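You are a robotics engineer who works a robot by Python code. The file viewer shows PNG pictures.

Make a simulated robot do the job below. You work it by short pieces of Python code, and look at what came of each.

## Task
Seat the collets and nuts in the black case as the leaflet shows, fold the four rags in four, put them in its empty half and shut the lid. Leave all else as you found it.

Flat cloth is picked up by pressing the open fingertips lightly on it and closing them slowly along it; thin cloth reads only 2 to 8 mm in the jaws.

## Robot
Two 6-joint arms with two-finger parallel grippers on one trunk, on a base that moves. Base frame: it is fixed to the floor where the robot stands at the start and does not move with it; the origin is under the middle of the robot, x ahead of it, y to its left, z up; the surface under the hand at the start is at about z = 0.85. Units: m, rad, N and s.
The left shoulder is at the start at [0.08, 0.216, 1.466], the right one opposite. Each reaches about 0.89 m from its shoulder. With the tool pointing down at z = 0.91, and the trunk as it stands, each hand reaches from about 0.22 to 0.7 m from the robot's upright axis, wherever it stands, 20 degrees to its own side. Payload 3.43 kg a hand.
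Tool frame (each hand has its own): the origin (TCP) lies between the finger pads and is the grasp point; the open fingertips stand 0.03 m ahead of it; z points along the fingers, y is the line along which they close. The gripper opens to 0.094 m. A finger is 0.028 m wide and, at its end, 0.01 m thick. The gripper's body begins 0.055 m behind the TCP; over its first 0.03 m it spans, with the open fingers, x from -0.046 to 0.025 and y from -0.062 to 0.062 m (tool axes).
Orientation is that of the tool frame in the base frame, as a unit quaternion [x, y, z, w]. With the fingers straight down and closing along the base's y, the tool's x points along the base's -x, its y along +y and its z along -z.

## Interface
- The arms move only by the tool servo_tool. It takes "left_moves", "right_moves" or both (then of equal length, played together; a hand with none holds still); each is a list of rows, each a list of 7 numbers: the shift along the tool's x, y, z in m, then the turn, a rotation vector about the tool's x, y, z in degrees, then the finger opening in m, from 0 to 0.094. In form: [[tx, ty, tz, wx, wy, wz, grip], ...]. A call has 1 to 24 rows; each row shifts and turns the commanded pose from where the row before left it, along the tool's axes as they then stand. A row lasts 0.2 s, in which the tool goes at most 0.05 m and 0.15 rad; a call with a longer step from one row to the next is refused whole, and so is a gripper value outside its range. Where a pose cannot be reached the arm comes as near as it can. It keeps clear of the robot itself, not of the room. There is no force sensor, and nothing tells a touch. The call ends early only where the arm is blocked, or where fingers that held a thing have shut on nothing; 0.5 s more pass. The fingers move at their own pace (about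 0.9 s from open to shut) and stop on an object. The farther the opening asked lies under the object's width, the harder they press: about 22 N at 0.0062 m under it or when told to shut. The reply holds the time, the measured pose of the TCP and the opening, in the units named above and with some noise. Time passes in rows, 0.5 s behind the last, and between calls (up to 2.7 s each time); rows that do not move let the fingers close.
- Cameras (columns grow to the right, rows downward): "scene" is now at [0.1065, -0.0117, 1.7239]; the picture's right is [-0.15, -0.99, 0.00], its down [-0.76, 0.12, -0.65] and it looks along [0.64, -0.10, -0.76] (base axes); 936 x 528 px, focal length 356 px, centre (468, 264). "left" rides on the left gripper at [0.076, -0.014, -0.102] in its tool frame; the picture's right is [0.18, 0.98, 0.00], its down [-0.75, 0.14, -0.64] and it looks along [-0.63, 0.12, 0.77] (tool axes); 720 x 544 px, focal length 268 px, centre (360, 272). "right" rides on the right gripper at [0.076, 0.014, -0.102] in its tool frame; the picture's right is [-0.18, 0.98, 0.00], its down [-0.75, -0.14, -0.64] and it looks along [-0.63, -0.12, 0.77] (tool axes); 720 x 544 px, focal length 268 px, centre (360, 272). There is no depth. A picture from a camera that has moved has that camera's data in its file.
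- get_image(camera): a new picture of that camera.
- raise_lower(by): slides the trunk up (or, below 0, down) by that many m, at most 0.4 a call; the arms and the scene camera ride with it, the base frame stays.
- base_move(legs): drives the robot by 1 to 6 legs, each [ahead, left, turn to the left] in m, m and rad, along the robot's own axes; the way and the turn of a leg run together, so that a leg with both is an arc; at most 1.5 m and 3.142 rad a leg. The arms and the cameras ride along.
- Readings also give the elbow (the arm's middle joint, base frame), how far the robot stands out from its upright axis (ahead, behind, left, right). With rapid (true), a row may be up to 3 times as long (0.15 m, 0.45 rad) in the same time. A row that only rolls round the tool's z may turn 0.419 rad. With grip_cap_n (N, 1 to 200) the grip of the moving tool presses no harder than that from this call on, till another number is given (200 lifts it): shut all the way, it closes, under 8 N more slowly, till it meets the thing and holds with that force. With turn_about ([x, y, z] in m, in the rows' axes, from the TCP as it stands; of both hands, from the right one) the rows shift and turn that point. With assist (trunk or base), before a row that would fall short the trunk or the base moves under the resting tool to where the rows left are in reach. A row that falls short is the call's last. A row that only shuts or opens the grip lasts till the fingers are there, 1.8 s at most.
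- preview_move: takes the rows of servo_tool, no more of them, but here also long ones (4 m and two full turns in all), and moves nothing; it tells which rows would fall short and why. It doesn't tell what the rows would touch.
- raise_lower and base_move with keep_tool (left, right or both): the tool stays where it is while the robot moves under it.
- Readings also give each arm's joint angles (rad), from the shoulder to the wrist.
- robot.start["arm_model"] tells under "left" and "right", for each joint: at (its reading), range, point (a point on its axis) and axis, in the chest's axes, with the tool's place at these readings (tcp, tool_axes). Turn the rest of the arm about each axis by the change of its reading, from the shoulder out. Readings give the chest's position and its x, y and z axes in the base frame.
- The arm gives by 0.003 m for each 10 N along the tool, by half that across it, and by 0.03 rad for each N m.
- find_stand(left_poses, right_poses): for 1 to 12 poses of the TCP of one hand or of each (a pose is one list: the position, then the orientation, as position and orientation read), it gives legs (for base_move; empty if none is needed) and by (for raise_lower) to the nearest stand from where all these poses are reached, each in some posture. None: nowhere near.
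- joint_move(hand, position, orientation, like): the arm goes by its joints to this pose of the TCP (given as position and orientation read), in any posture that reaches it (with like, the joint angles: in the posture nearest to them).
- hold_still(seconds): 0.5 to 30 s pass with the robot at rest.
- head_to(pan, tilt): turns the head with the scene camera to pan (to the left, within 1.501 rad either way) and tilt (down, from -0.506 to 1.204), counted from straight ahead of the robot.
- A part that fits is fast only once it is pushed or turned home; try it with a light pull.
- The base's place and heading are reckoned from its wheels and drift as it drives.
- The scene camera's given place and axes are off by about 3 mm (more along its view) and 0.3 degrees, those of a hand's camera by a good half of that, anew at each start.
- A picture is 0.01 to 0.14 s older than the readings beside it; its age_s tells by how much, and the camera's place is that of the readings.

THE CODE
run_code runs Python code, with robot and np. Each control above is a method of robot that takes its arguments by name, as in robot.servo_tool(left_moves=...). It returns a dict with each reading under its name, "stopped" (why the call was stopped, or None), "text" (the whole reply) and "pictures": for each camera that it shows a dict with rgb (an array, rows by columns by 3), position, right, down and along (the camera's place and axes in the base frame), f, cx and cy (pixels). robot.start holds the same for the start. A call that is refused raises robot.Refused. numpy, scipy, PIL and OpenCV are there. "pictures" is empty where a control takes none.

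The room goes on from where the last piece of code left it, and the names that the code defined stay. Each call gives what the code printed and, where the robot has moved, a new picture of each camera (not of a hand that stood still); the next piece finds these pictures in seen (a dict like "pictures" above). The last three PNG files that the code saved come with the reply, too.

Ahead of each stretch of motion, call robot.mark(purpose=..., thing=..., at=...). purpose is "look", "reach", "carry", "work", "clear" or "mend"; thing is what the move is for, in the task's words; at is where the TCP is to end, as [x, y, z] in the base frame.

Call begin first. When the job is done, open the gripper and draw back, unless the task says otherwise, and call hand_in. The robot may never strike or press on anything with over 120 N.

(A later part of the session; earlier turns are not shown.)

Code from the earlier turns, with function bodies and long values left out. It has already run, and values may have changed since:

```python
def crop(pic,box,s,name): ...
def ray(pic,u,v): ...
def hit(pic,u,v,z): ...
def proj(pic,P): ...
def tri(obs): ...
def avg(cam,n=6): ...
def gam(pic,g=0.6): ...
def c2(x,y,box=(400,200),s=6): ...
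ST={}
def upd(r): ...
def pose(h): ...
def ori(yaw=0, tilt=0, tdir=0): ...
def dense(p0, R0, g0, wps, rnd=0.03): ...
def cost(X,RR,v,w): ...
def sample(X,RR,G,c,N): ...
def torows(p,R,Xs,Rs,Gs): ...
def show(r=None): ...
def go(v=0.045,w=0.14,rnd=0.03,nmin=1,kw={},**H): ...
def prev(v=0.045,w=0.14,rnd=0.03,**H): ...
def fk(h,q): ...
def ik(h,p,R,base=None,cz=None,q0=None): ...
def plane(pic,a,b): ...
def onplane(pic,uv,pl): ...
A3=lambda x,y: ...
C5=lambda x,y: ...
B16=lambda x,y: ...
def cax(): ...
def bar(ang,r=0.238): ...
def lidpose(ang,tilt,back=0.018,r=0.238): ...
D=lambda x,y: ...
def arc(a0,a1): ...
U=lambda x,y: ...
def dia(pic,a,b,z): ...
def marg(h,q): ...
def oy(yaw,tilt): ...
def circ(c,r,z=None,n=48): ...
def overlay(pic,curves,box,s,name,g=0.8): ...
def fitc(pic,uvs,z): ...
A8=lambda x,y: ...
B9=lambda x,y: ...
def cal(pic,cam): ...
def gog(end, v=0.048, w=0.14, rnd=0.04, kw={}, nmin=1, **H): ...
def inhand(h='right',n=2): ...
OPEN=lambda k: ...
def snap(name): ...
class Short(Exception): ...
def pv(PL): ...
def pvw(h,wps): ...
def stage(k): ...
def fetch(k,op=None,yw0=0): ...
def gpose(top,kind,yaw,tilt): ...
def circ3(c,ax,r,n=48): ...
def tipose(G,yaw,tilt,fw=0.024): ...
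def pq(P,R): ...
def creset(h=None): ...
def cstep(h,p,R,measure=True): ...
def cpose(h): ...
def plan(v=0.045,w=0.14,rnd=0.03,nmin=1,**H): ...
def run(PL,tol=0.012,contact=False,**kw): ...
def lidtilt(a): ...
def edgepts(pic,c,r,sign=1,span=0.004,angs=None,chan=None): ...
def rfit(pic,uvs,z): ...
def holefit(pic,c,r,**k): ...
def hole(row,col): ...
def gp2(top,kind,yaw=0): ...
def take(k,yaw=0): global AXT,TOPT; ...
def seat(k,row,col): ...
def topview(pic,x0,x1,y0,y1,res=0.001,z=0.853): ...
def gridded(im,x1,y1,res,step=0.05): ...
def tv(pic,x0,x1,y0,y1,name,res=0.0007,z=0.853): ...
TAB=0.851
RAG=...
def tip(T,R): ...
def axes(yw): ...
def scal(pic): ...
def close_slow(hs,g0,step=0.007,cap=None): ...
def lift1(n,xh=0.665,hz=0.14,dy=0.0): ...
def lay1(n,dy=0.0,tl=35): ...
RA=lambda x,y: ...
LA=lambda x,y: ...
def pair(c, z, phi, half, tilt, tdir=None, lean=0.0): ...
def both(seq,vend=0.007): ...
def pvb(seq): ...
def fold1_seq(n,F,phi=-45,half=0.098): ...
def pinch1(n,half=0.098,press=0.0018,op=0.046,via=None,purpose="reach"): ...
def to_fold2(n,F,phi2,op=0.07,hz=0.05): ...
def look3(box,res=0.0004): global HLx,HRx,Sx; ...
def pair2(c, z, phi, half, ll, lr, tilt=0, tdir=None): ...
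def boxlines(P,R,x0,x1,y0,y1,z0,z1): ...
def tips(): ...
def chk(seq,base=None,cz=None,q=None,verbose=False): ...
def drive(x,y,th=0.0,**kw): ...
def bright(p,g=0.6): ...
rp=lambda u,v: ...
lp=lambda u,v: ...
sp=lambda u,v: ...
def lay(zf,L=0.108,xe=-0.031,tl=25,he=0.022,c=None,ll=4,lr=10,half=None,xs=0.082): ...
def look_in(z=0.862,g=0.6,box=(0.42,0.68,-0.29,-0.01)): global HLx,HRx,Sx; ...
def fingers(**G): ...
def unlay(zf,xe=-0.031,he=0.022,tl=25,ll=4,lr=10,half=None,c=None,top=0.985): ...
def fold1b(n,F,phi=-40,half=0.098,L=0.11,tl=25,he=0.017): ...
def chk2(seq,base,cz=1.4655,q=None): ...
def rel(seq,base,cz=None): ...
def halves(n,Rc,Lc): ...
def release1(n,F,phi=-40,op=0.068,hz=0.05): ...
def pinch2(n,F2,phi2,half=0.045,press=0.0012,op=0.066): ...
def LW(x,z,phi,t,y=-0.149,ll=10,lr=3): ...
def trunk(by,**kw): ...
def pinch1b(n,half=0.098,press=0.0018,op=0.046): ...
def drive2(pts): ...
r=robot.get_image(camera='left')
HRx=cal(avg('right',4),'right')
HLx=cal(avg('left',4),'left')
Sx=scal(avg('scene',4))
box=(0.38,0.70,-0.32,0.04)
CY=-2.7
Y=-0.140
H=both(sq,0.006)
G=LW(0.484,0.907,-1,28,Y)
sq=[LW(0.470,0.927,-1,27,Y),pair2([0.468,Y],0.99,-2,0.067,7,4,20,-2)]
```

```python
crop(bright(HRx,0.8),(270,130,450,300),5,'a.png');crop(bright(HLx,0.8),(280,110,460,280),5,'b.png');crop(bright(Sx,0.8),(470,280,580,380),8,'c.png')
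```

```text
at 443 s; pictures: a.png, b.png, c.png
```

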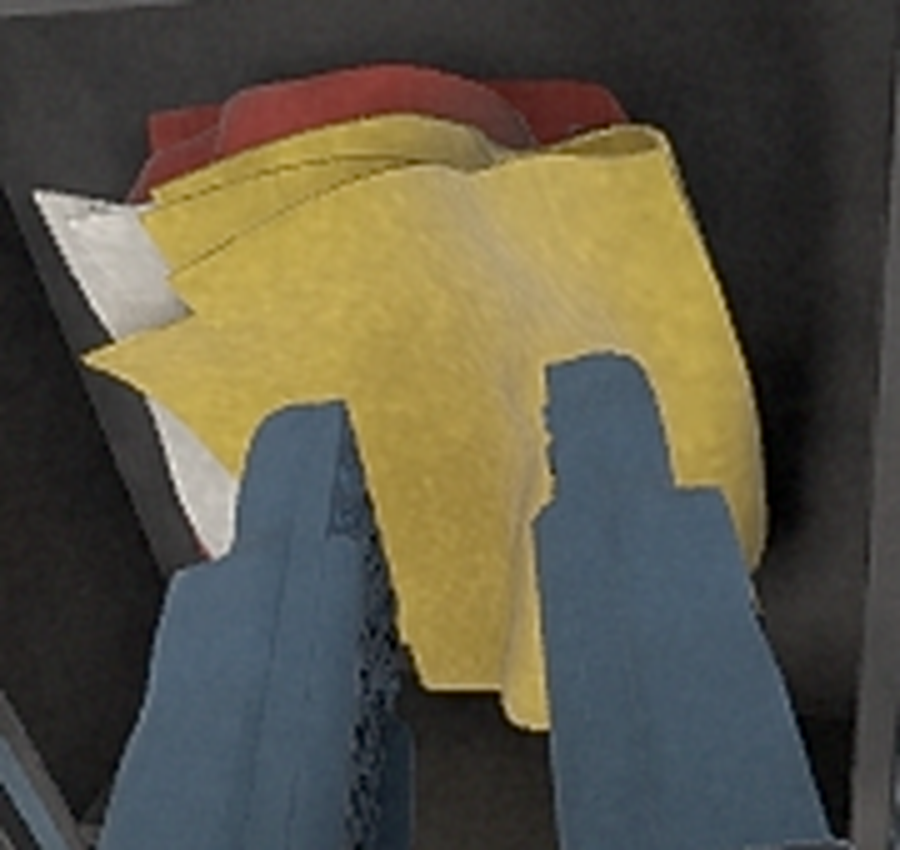

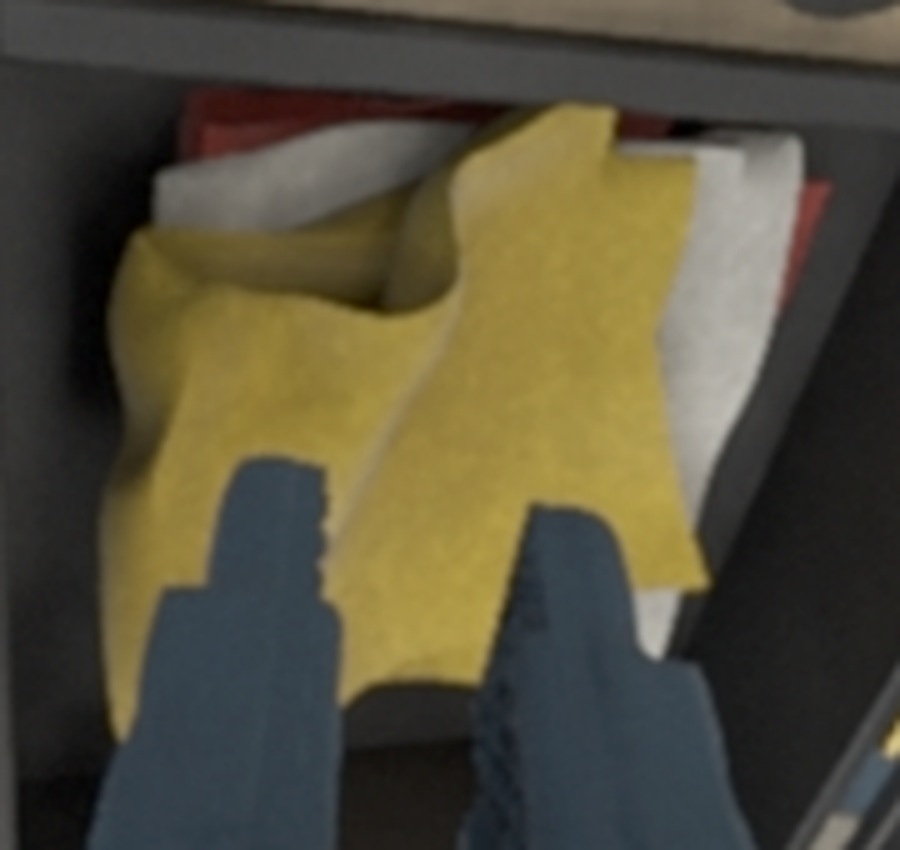

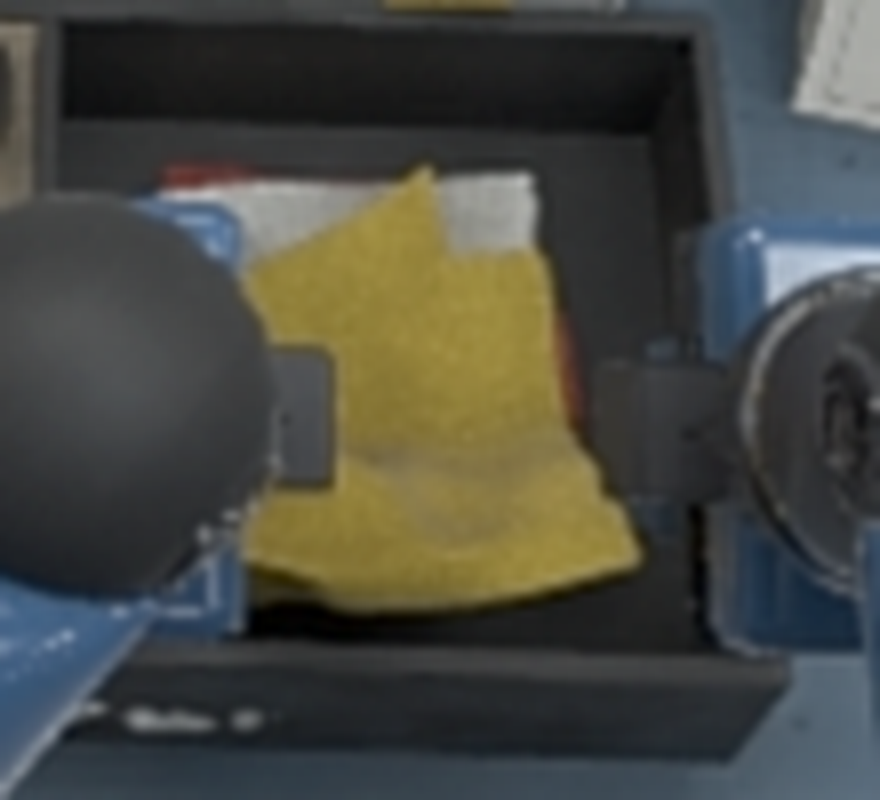

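```python
r5=lambda u,v:(270+u/5,130+v/5);l5=lambda u,v:(280+u/5,110+v/5);s8=lambda u,v:(470+u/8,280+v/8)
print('hump',tri([(HRx,r5(520,728)),(HLx,l5(425,310))]))
print('corner top',tri([(HRx,r5(80,358)),(HLx,l5(710,585)),(Sx,s8(428,165))]))
print('near right',tri([(HRx,r5(663,137)),(HLx,l5(120,742)),(Sx,s8(640,562))]))
print('left corner?',tri([(HRx,r5(425,688)),(HLx,l5(612,108))]))
print('low corner',tri([(HRx,r5(150,195)),(Sx,s8(545,252))]))
print(tips())
```

```text
hump (array([ 0.506 , -0.083 ,  0.9101]), [array([ 2.5, -0.5]), array([3.3, 0.8])])
corner top (array([ 0.5996, -0.167 ,  0.8907]), [array([ 0.9, -0.6]), array([0.8, 0.6]), array([-0.2, -0. ])])
near right (array([ 0.4641, -0.2084,  0.888 ]), [array([ 4.1, -7.6]), array([6.5, 5.9]), array([-4. ,  1.8])])
left corner? (array([ 0.5471, -0.0619,  0.8799]), [array([ 1.1, -0.3]), array([1.6, 0.5])])
low corner (array([ 0.5677, -0.2012,  0.8915]), [array([-0.5, -0. ]), array([-0.1,  0.1])])
{'left': array([ 0.4705, -0.0729,  0.9916]), 'right': array([ 0.4658, -0.2069,  0.9907])}
at 443 s; pictures: none, as the robot has not moved
```

```python
def LH(x,y,z,t,ll=4): return pair2([x,y-0.05],z,CY,0.05,ll,0,t,CY)['left']
wp=[(*LH(0.497,-0.088,0.935,8),0.012),(*LH(0.508,-0.09,0.905,4),0.012,0.012),(*LH(0.524,-0.09,0.884,2),0.012,0.008),(*LH(0.536,-0.09,0.881,2),0.012,0.006),(*LH(0.536,-0.09,0.91,5),0.012),(*LH(0.49,-0.07,0.99,19,6),0.02,0.012)]
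robot.mark(purpose="work",thing="yellow rag",at=list(map(float,wp[3][0])))
go(left=wp,v=0.03,rnd=0.006);show();look_in(z=0.888)
crop(bright(HRx,0.8),(270,130,450,300),5,'b.png')
```

```text
left [ 0.4826 -0.0665  1.0196] z [ 0.322 -0.119 -0.939] y [ 0.943 -0.043  0.329] w 0.0202 q [-0.754, 0.01, 0.0, 2.025, -0.14, -1.712, -0.911]
right [ 0.4561 -0.2085  1.0191] z [ 0.344  0.062 -0.937] y [-0.939  0.031 -0.343] w 0.0197 q [-0.086, -0.332, 0.0, 2.339, 0.035, -1.653, -1.466]
t 446.1 base [0.0887, -0.0232, -0.011] chest [0.0878, -0.0208, 1.4651] stopped None
at 446 s; pictures: scene, left, a.png, c.png, b.png
```

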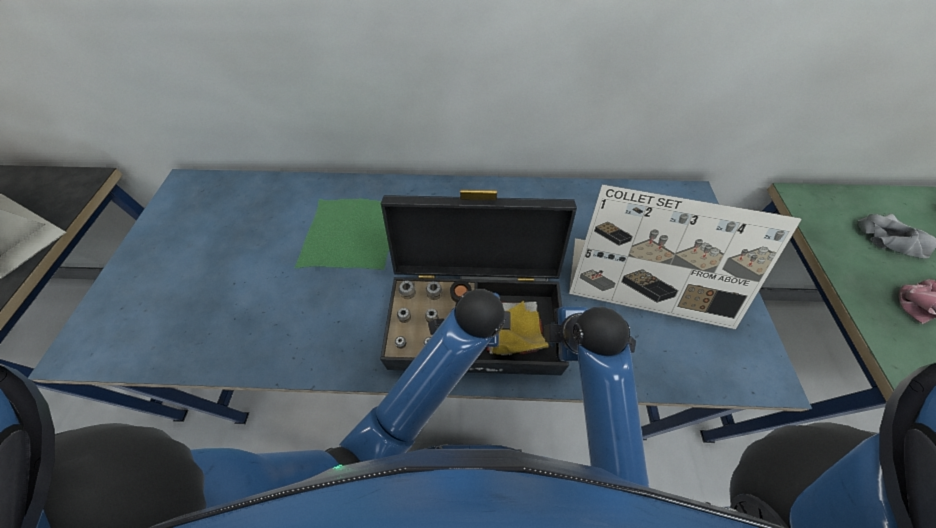

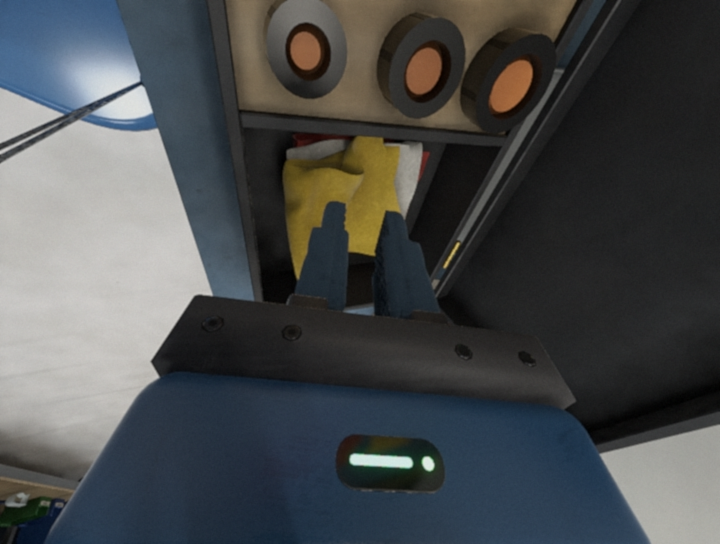

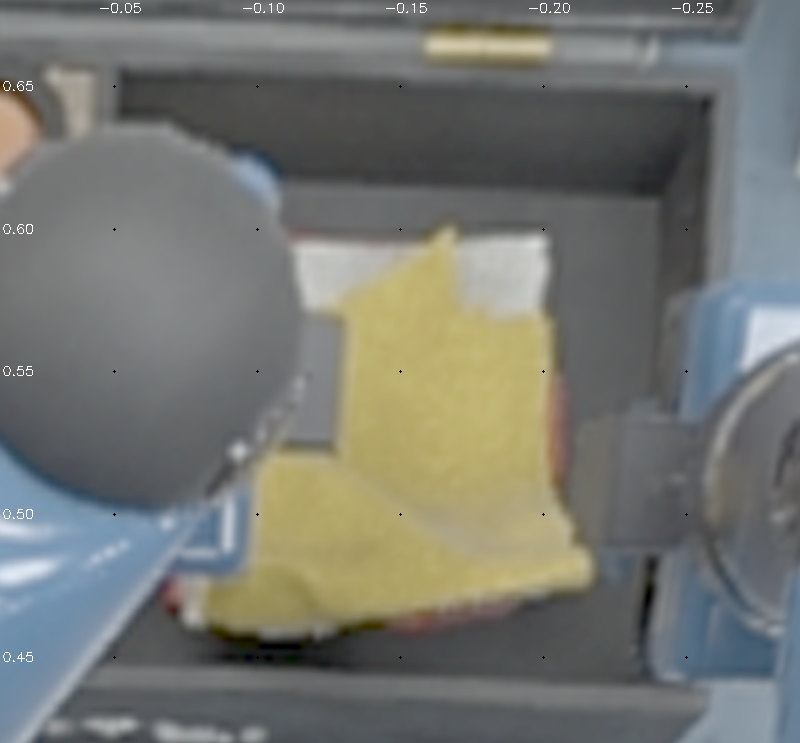

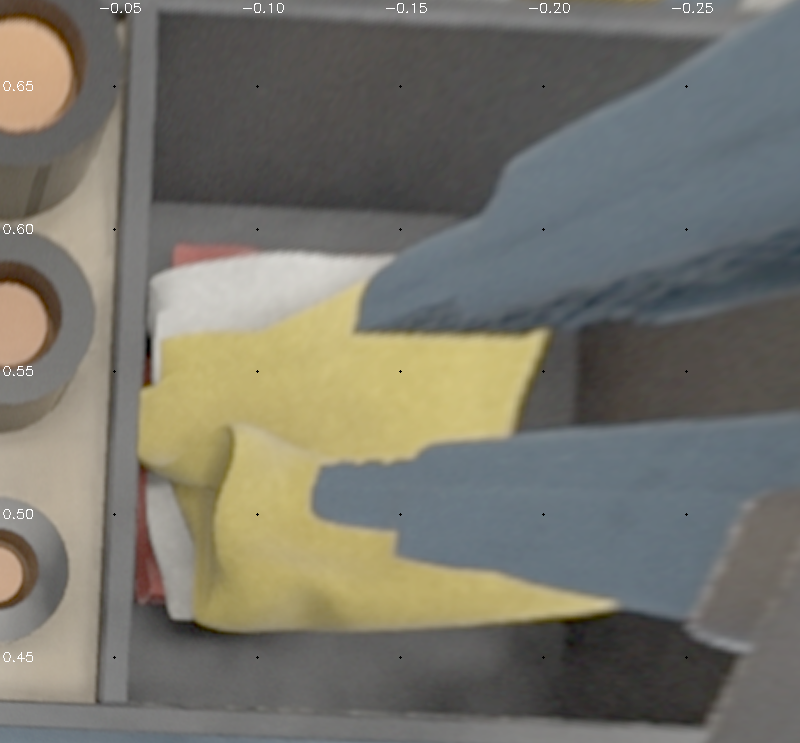

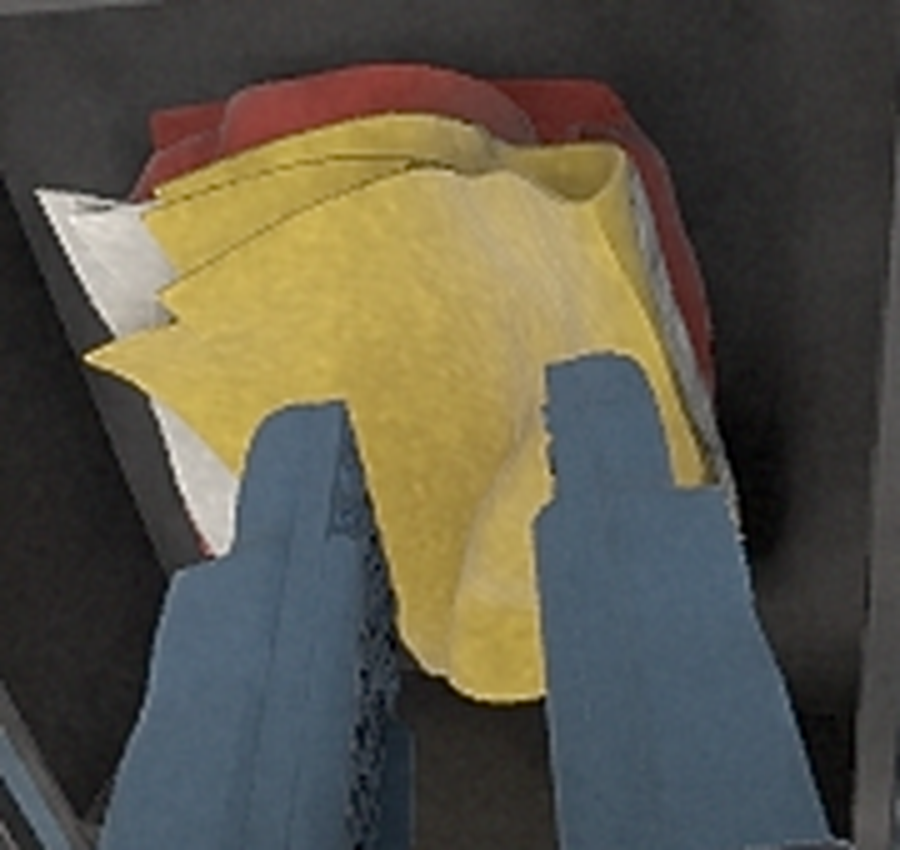

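```python
b=[0.195,0.475,np.radians(-8)];c=np.array([0.858,0.336]);yw=-2.8
for dz in(0.14,0.155,0.17): print(dz,chk([pair(c,TAB,yw,0.09,0)],base=b,cz=1.4651-dz)[0])
Fg=[0.695,0.46];up,down=fold1b('green',Fg,phi=-48,L=0.114)
print(pvb(rel([pair([0.74,0.42],1.01,-6,0.085,13,-8),pair(c,TAB+0.19,yw,0.09,0),pair(c,TAB+0.153,yw,0.09,0),up[1]]+down+[pair(Fg,TAB+0.07,-3,0.08,0,lean=2),pair2(Fg,TAB,42,0.045,10,3),pair2(Fg,TAB+0.122,39,0.045,10,3,2,0)],b)))
robot.mark(purpose="reach",thing="green rag",at=[0.855,0.245,0.88])
drive(*b);show()
Sx=scal(avg('scene',6));tv(Sx,0.60,1.06,0.05,0.55,'a.png',res=0.0005)
```

```text
0.14 [[(np.float64(0.39), np.float64(0.0)), (np.float64(0.38), np.float64(0.0))]]
0.155 [[(np.float64(0.34), np.float64(0.0)), (np.float64(0.33), np.float64(0.0))]]
0.17 [[(np.float64(0.3), np.float64(0.0)), (np.float64(0.29), np.float64(0.0))]]
every row is in reach
base [0.2117, 0.4668, -0.12] None
left [0.6028 0.382  1.0197] z [ 0.303 -0.152 -0.941] y [ 0.935 -0.146  0.324] w 0.0202 q [-0.752, 0.014, 0.0, 2.023, -0.138, -1.714, -0.913]
right [0.5605 0.2438 1.0191] z [ 0.347  0.022 -0.937] y [-0.93   0.134 -0.342] w 0.0197 q [-0.086, -0.332, 0.0, 2.339, 0.035, -1.653, -1.466]
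t 449.6 base [0.2117, 0.4668, -0.12] chest [0.2153, 0.4712, 1.4651] stopped None
at 450 s; pictures: scene, right, left, a.png
```

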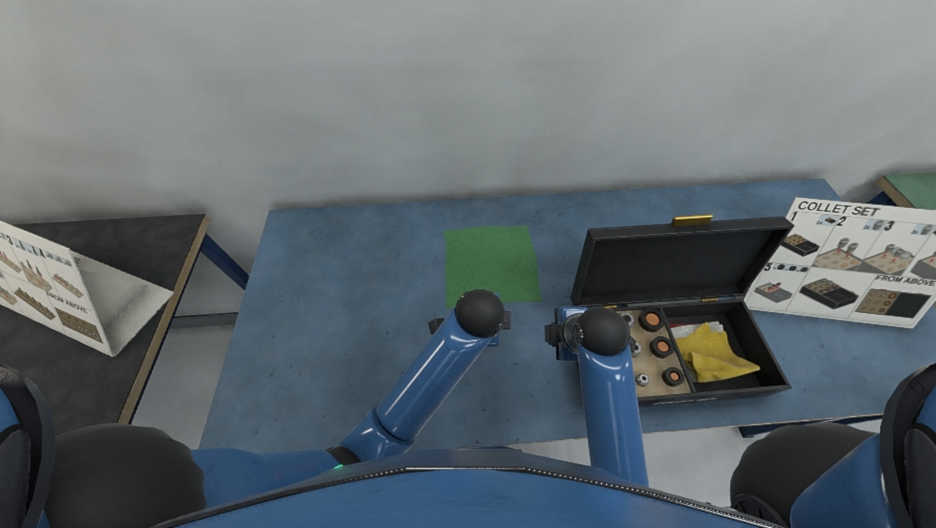

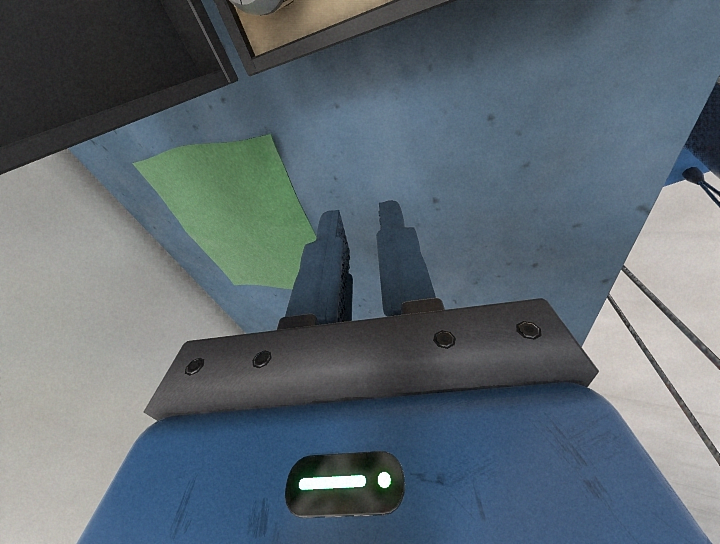

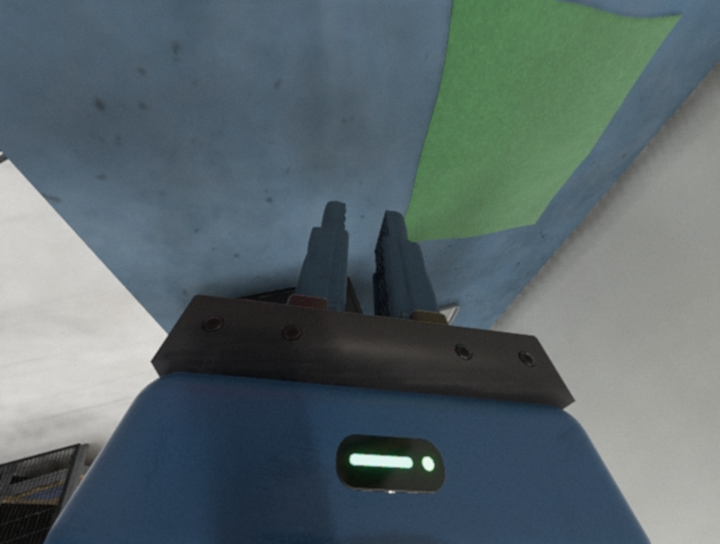

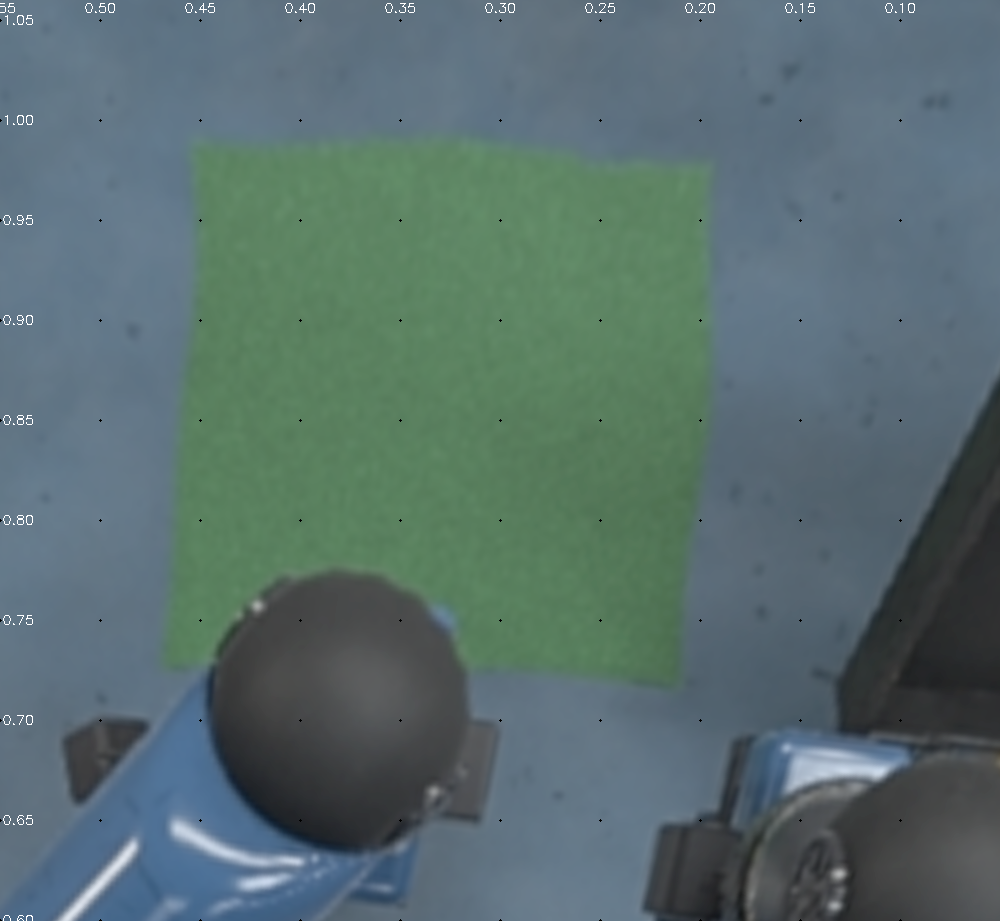

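```python
print({k:v for k,v in ST.items() if 'stand' in k or 'out' in k or 'elbow' in k})
HRx=cal(avg('right',3),'right')
print('lid top left',hit(Sx,588,229,1.15),hit(Sx,588,229,1.16),'hinge left',hit(HRx,236,80,0.935))
RAG['green']=(np.array([0.8545,0.335]),-2.6);c,yw=RAG['green']
DZ=0.10
for z in(0,0.04):
    G=pair(c,TAB+z,yw,0.092,0)
    for h in G:
        q,e,J=ik(h,*G[h],None,1.4651-DZ);print(h,z,round(marg(h,q),2),np.round(J[[3,4,5]],3).tolist())
Fg=[0.712,0.46];up,down=fold1b('green',Fg,phi=-47,L=0.114)
V=[pair([0.66,0.385],0.985,-6,0.08,17,-7,lean=3),pair([0.79,0.385],0.99,-4,0.088,8,-7,lean=1),pair(c,TAB+DZ+0.04,yw,0.092,0)]
print(chk(V)[0]);print(pvb(V+[pair(c,TAB+DZ,yw,0.092,0),pair([0.83,0.385],TAB+0.14,-12,0.092,5,-7),up[1]]+down+[pair(Fg,TAB+0.07,-3,0.08,0,lean=2),pair2(Fg,TAB,43,0.045,10,3),pair2(Fg,TAB+0.122,40,0.045,10,3,2,0)]))
```

```text
{'left_elbow': [0.347, 0.642, 1.103], 'right_elbow': [0.185, 0.249, 1.111], 'stands out': [0.43, 0.39, 0.32, 0.34], "right joints allow a turn about the tool's z of": [4.363, -1.396], "left joints allow a turn about the tool's z of": [2.094, -3.84], 'right hand out of reach, approached as far as the arm can': "row 15 (row 15: the arm would meet the robot's body; short by 0.009 m and 0.017 rad)"}
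lid top left [0.7248 0.1682 1.15  ] [0.7175 0.1734 1.16  ] hinge left [0.6543 0.1616 0.935 ]
left 0 0.43 [[0.57, 0.557, 1.13], [0.662, 0.516, 1.091], [0.859, 0.427, 1.086]]
right 0 0.42 [[0.532, 0.243, 1.118], [0.634, 0.243, 1.082], [0.85, 0.243, 1.086]]
left 0.04 0.32 [[0.567, 0.558, 1.126], [0.663, 0.515, 1.101], [0.859, 0.427, 1.126]]
right 0.04 0.29 [[0.531, 0.243, 1.116], [0.637, 0.243, 1.094], [0.85, 0.243, 1.126]]
[[(np.float64(0.27), np.float64(0.0)), (np.float64(0.27), np.float64(0.0))], [(np.float64(0.22), np.float64(0.0)), (np.float64(0.22), np.float64(0.0))], [(np.float64(0.32), np.float64(0.0)), (np.float64(0.29), np.float64(0.0))]]
every row is in reach
at 450 s; pictures: scene
```

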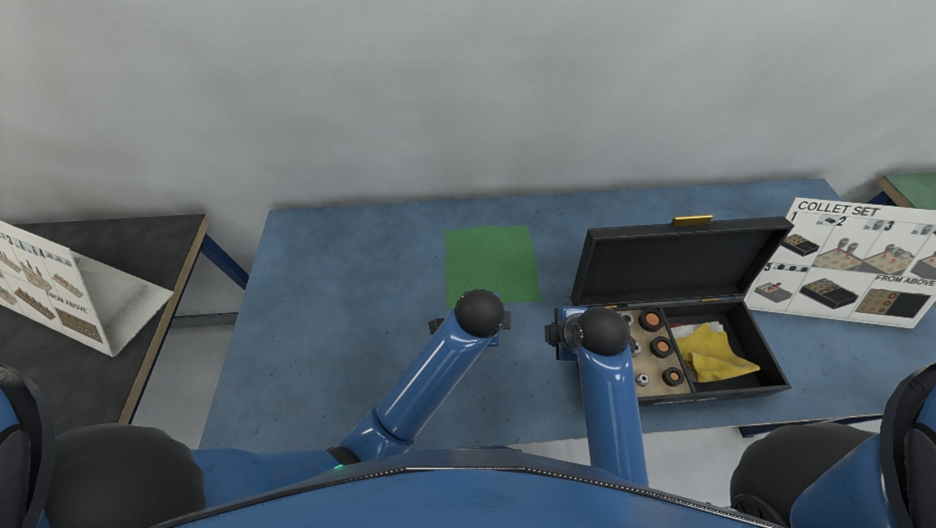

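```python
V=[pair([0.66,0.395],0.985,-6,0.08,17,-7,lean=3),pair([0.805,0.395],0.99,-4,0.088,7,-7,lean=1),pair(c,TAB+DZ+0.04,yw,0.092,0)]
robot.mark(purpose="reach",thing="green rag",at=list(map(float,V[-1]['right'][0]-[0,0,DZ+0.04])))
go(**{h:[(*V[0][h],0.03),(*V[1][h],0.04),(*V[2][h],0.046,0.012)] for h in('left','right')},rnd=0.025)
trunk(-DZ);show()
look3((0.68,1.03,0.15,0.51),res=0.0005)
```

```text
chest [0.2145, 0.4695, 1.3652] None
left [0.8576 0.4254 0.9228] z [ 0.003 -0.    -1.   ] y [ 0.999 -0.042  0.003] w 0.0458 q [-0.312, 0.742, 0.0, 0.958, 0.0, -1.698, -1.182]
right [0.8499 0.2415 0.9221] z [ 0.003 -0.    -1.   ] y [-0.999  0.044 -0.003] w 0.0448 q [-0.113, 0.702, 0.0, 1.031, -0.002, -1.731, -1.534]
t 454.1 base [0.2116, 0.4667, -0.12] chest [0.2145, 0.4695, 1.3652] stopped None
at 454 s; pictures: scene, right, left, a.png, b.png, c.png
```

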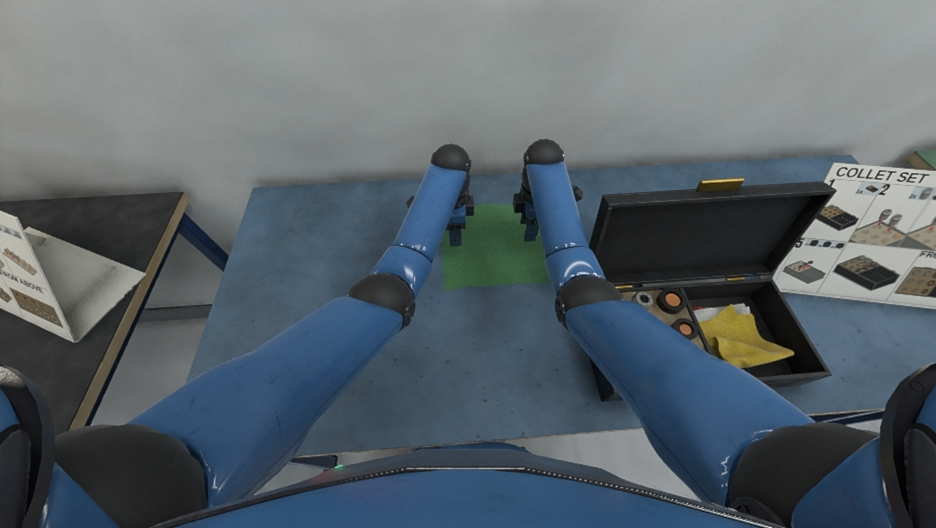

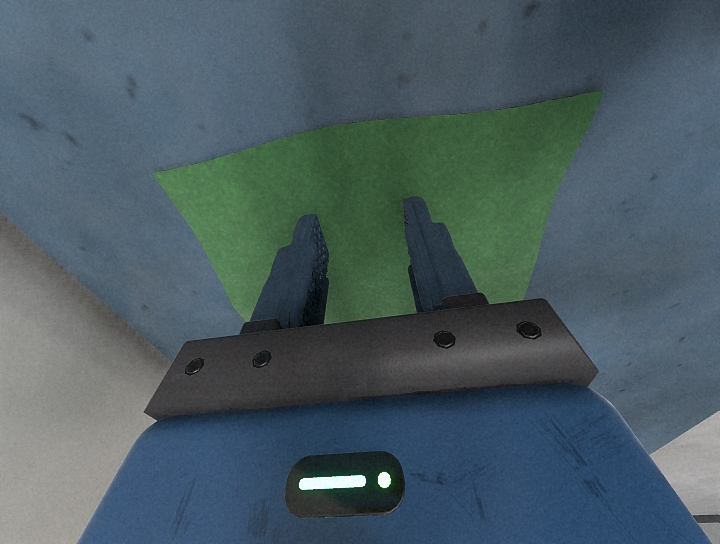

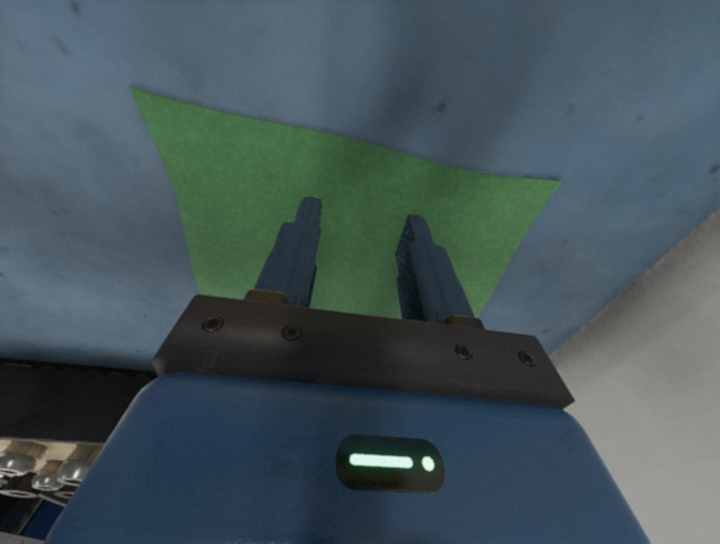

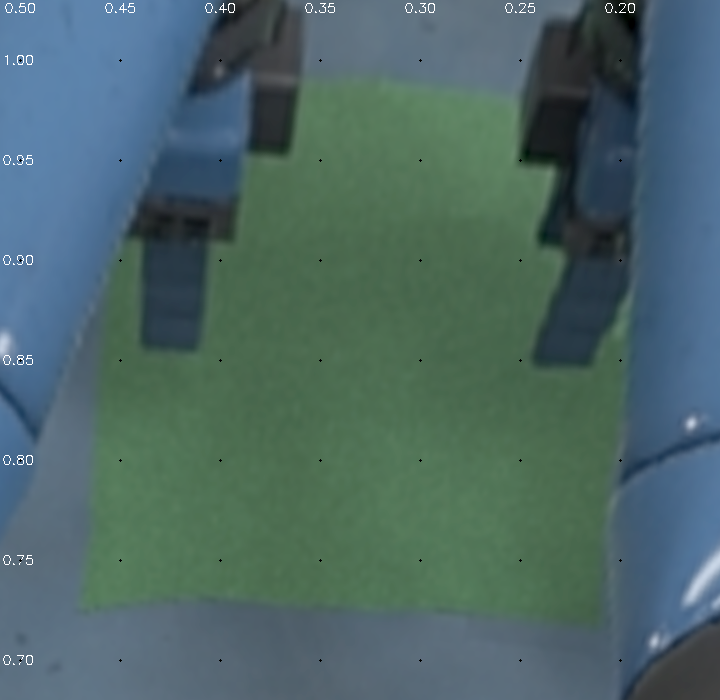

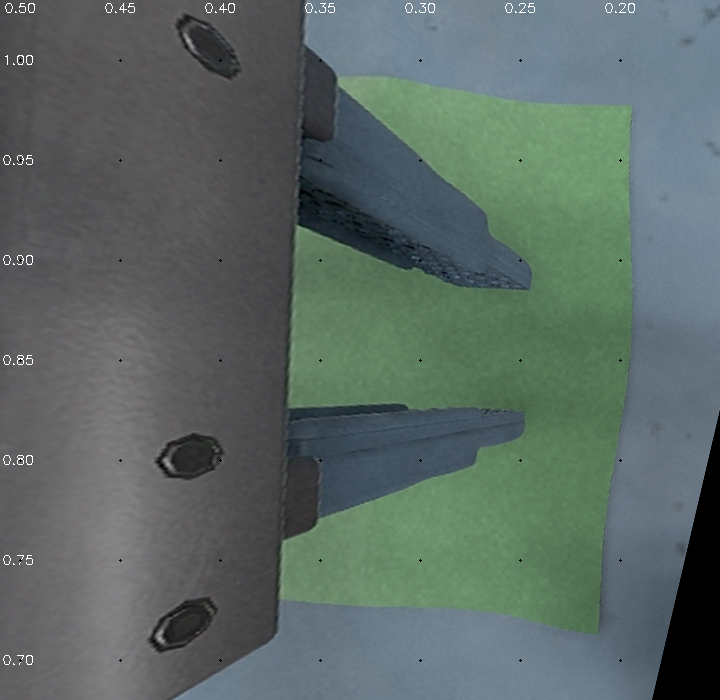

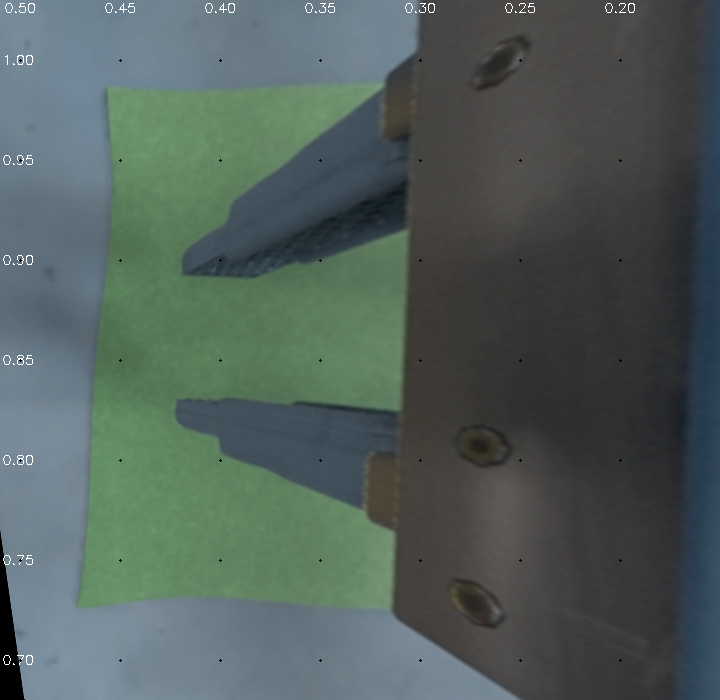

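```python
RAG['green']=(np.array([0.8555,0.3345]),-2.5)
pinch1b('green',half=0.094);show()
```

```text
press {'left': array([0.0001, 0.0004, 0.0024]), 'right': array([-0.0006,  0.0008,  0.0026])}
closed [0.0023, 0.0025] None
left [0.8598 0.4285 0.8815] z [ 0.004  0.001 -1.   ] y [ 0.999 -0.042  0.004] w 0.0023 q [-0.307, 0.761, 0.0, 0.792, -0.003, -1.552, -1.187]
right [0.851  0.2415 0.8818] z [ 0.001  0.001 -1.   ] y [-0.999  0.042 -0.001] w 0.0025 q [-0.112, 0.714, 0.0, 0.88, 0.002, -1.593, -1.536]
t 463.5 base [0.2116, 0.4667, -0.12] chest [0.2133, 0.4697, 1.3652] stopped None
at 464 s; pictures: scene, right, left
```

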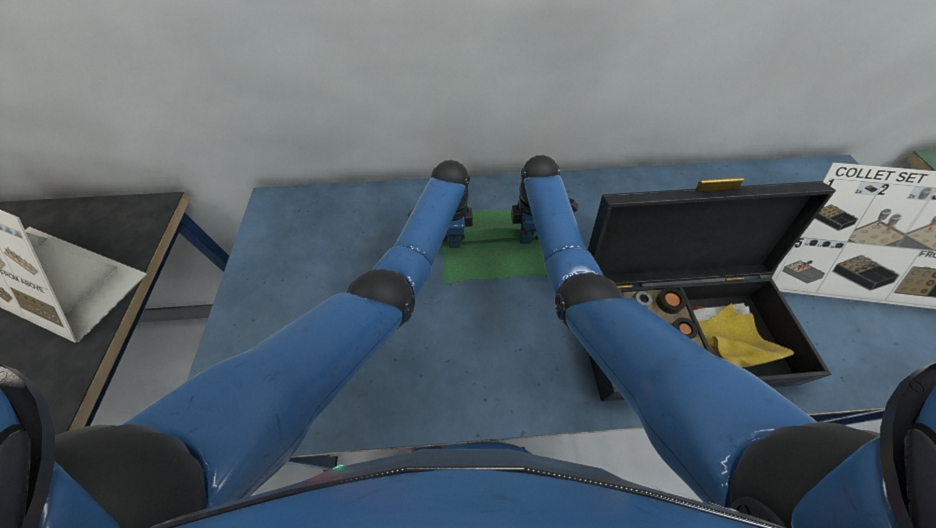

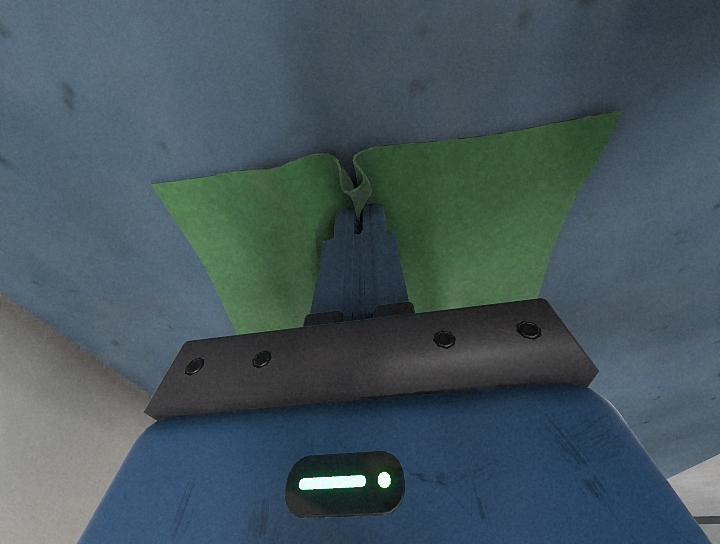

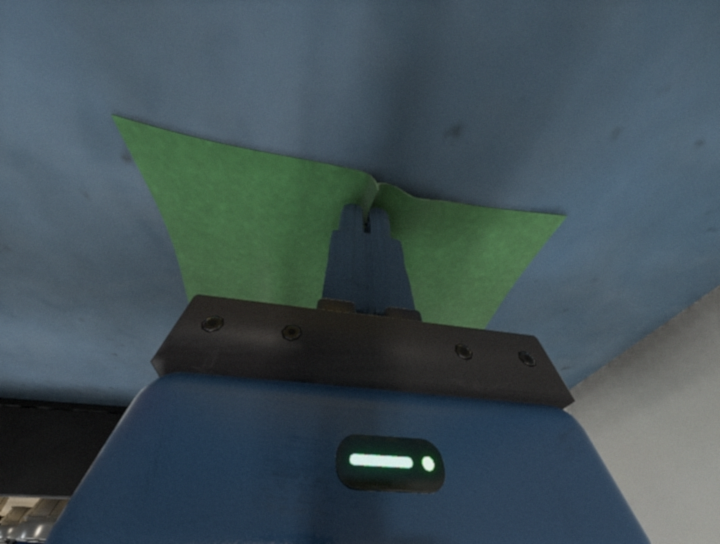

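```python
halves('green',[(152,184),(619,112)],[(565,215),(112,115)])
Fg=[0.712,0.46];up,down=fold1b('green',Fg,phi=-47,half=0.094,L=0.113)
robot.mark(purpose="work",thing="green rag",at=list(map(float,down[-1]['right'][0])))
trunk(1.4655-ST['chest position'][2])
print([ST[h+'_gripper_width'] for h in('left','right')],tips())
sq=[pair([0.852,0.35],TAB+0.135,-4,0.094,2,-7),pair([0.825,0.40],TAB+0.143,-16,0.094,7,-7),up[1]]+down
H=both(sq,0.006)
for h in H: H[h][3]=(*H[h][3][:2],None,0.010)
go(**H,v=0.032,w=0.12,rnd=0.02);show()
look3((0.53,0.89,0.27,0.67),res=0.0005)
```

```text
right [array([ 0.0994, -0.0438]), array([-0.1159, -0.0354])]
left [array([0.1079, 0.0306]), array([-0.1162,  0.0373])]
chest [0.2154, 0.4693, 1.4648] None
[0.0023, 0.0024] {'left': array([0.86  , 0.4284, 0.948 ]), 'right': array([0.8511, 0.2409, 0.948 ])}
left [0.7413 0.5679 0.8959] z [ 0.284 -0.314 -0.906] y [ 0.616 -0.664  0.424] w 0.0023 q [0.007, 0.026, 0.0, 1.592, 0.297, -1.292, -2.316]
right [0.6046 0.4387 0.8952] z [ 0.285 -0.31  -0.907] y [-0.615  0.667 -0.421] w 0.0024 q [-0.866, 0.061, 0.0, 1.548, -0.436, -1.607, -0.017]
t 469.6 base [0.2116, 0.4667, -0.12] chest [0.2147, 0.4695, 1.4648] stopped None
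at 470 s; pictures: scene, right, left, a.png, b.png, c.png
```

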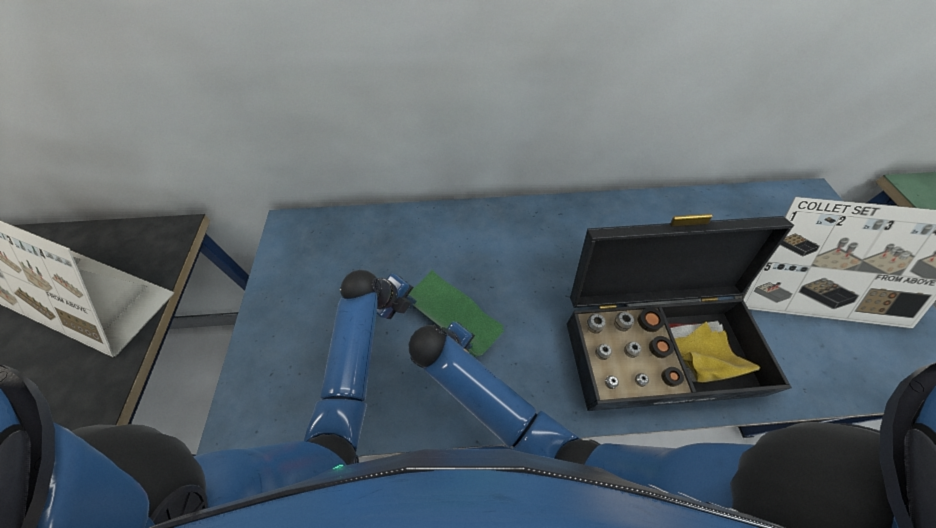

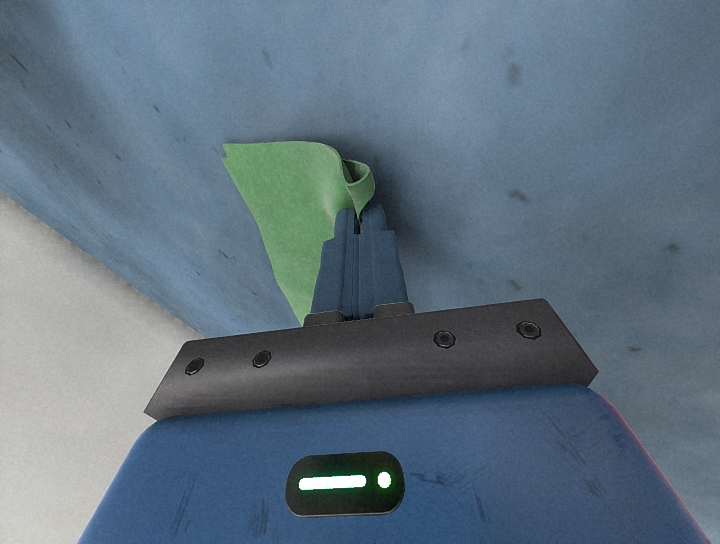

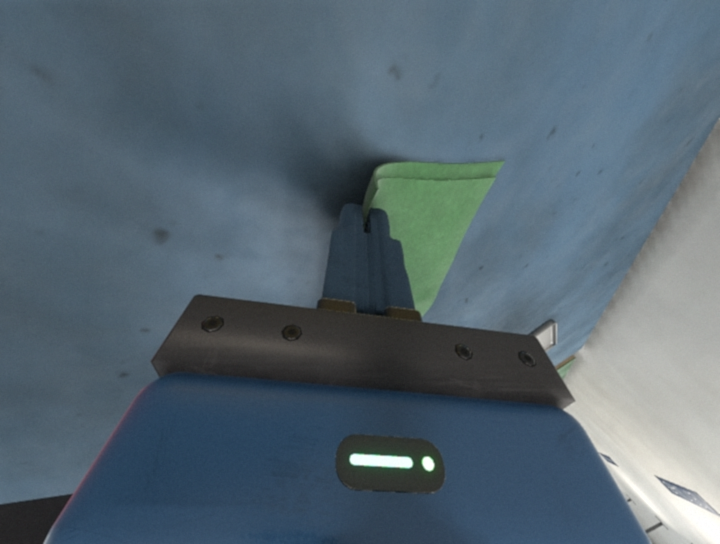

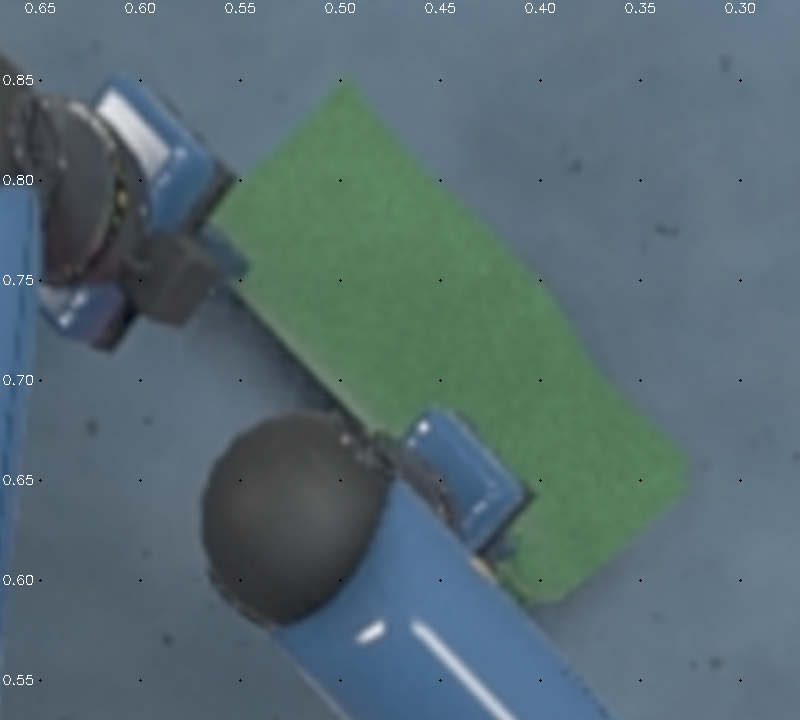

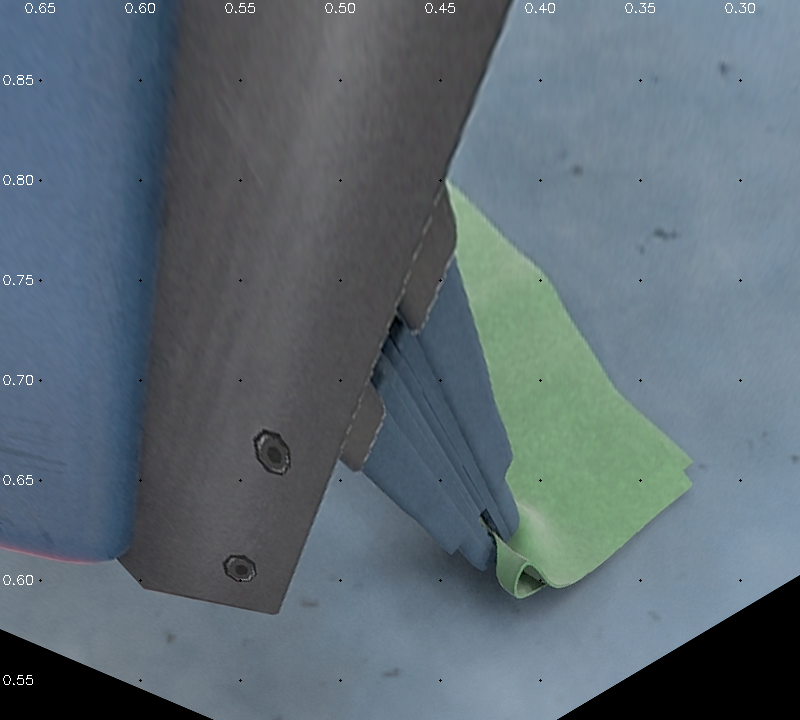

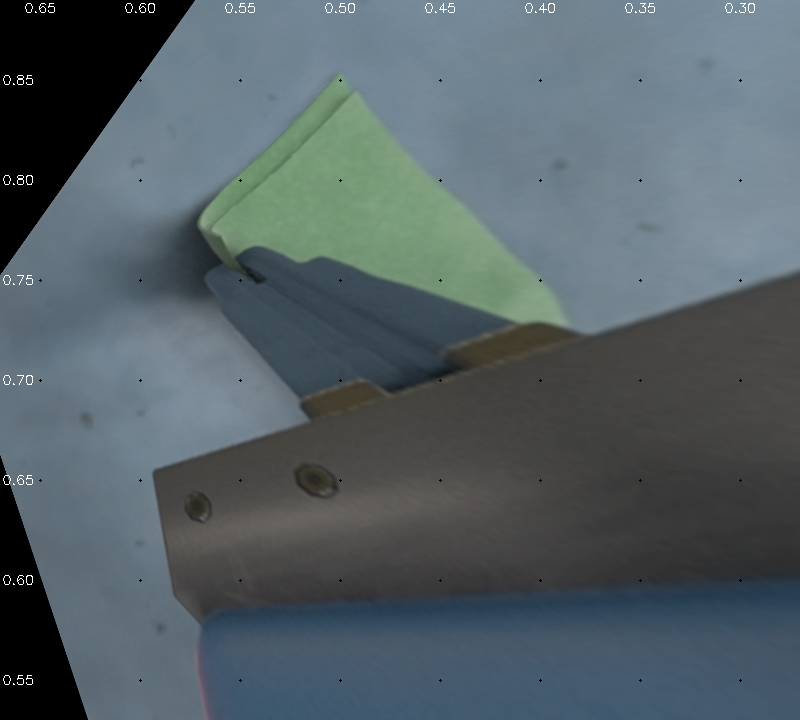

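```python
def release1(n,F,phi=-40,half=0.098,op=0.068,hz=0.05):
    u=axes(phi)[0][:2];F=np.array(F);phi2=phi+90
    A=pair(F+u*(-0.066),TAB+0.031,phi,half,24,phi)
    M=pair(F+u*(-0.03),TAB+0.075,phi2-50,0.085,8,phi,lean=2);G=pair2(F,TAB+hz,phi2,0.056,7,4)
    robot.mark(purpose="clear",thing=n+" rag",at=list(map(float,A['right'][0])))
    fingers(left=0.02,right=0.02)
    robot.mark(purpose="reach",thing=n+" rag",at=list(map(float,G['right'][0]-[0,0,hz])))
    go(**{h:[(*A[h],0.02),(*M[h],0.045),(*G[h],op,0.012)] for h in G},w=0.148,rnd=0.015)
release1('green',Fg,phi=-47,half=0.094);show()
look3((0.53,0.89,0.27,0.67),res=0.0005)
```

```text
left [0.6709 0.5043 0.9326] z [ 0.09  -0.093 -0.992] y [0.73  0.684 0.002] w 0.0682 q [-0.305, 0.028, 0.0, 1.759, 0.049, -1.669, -0.386]
right [0.7501 0.4171 0.9329] z [-0.045  0.048 -0.998] y [-0.732 -0.682  0.   ] w 0.0685 q [-0.438, 0.473, 0.0, 1.145, 0.061, -1.646, -2.0]
t 474.2 base [0.2116, 0.4667, -0.12] chest [0.2145, 0.4695, 1.4648] stopped None
at 474 s; pictures: scene, right, left, a.png, b.png, c.png
```

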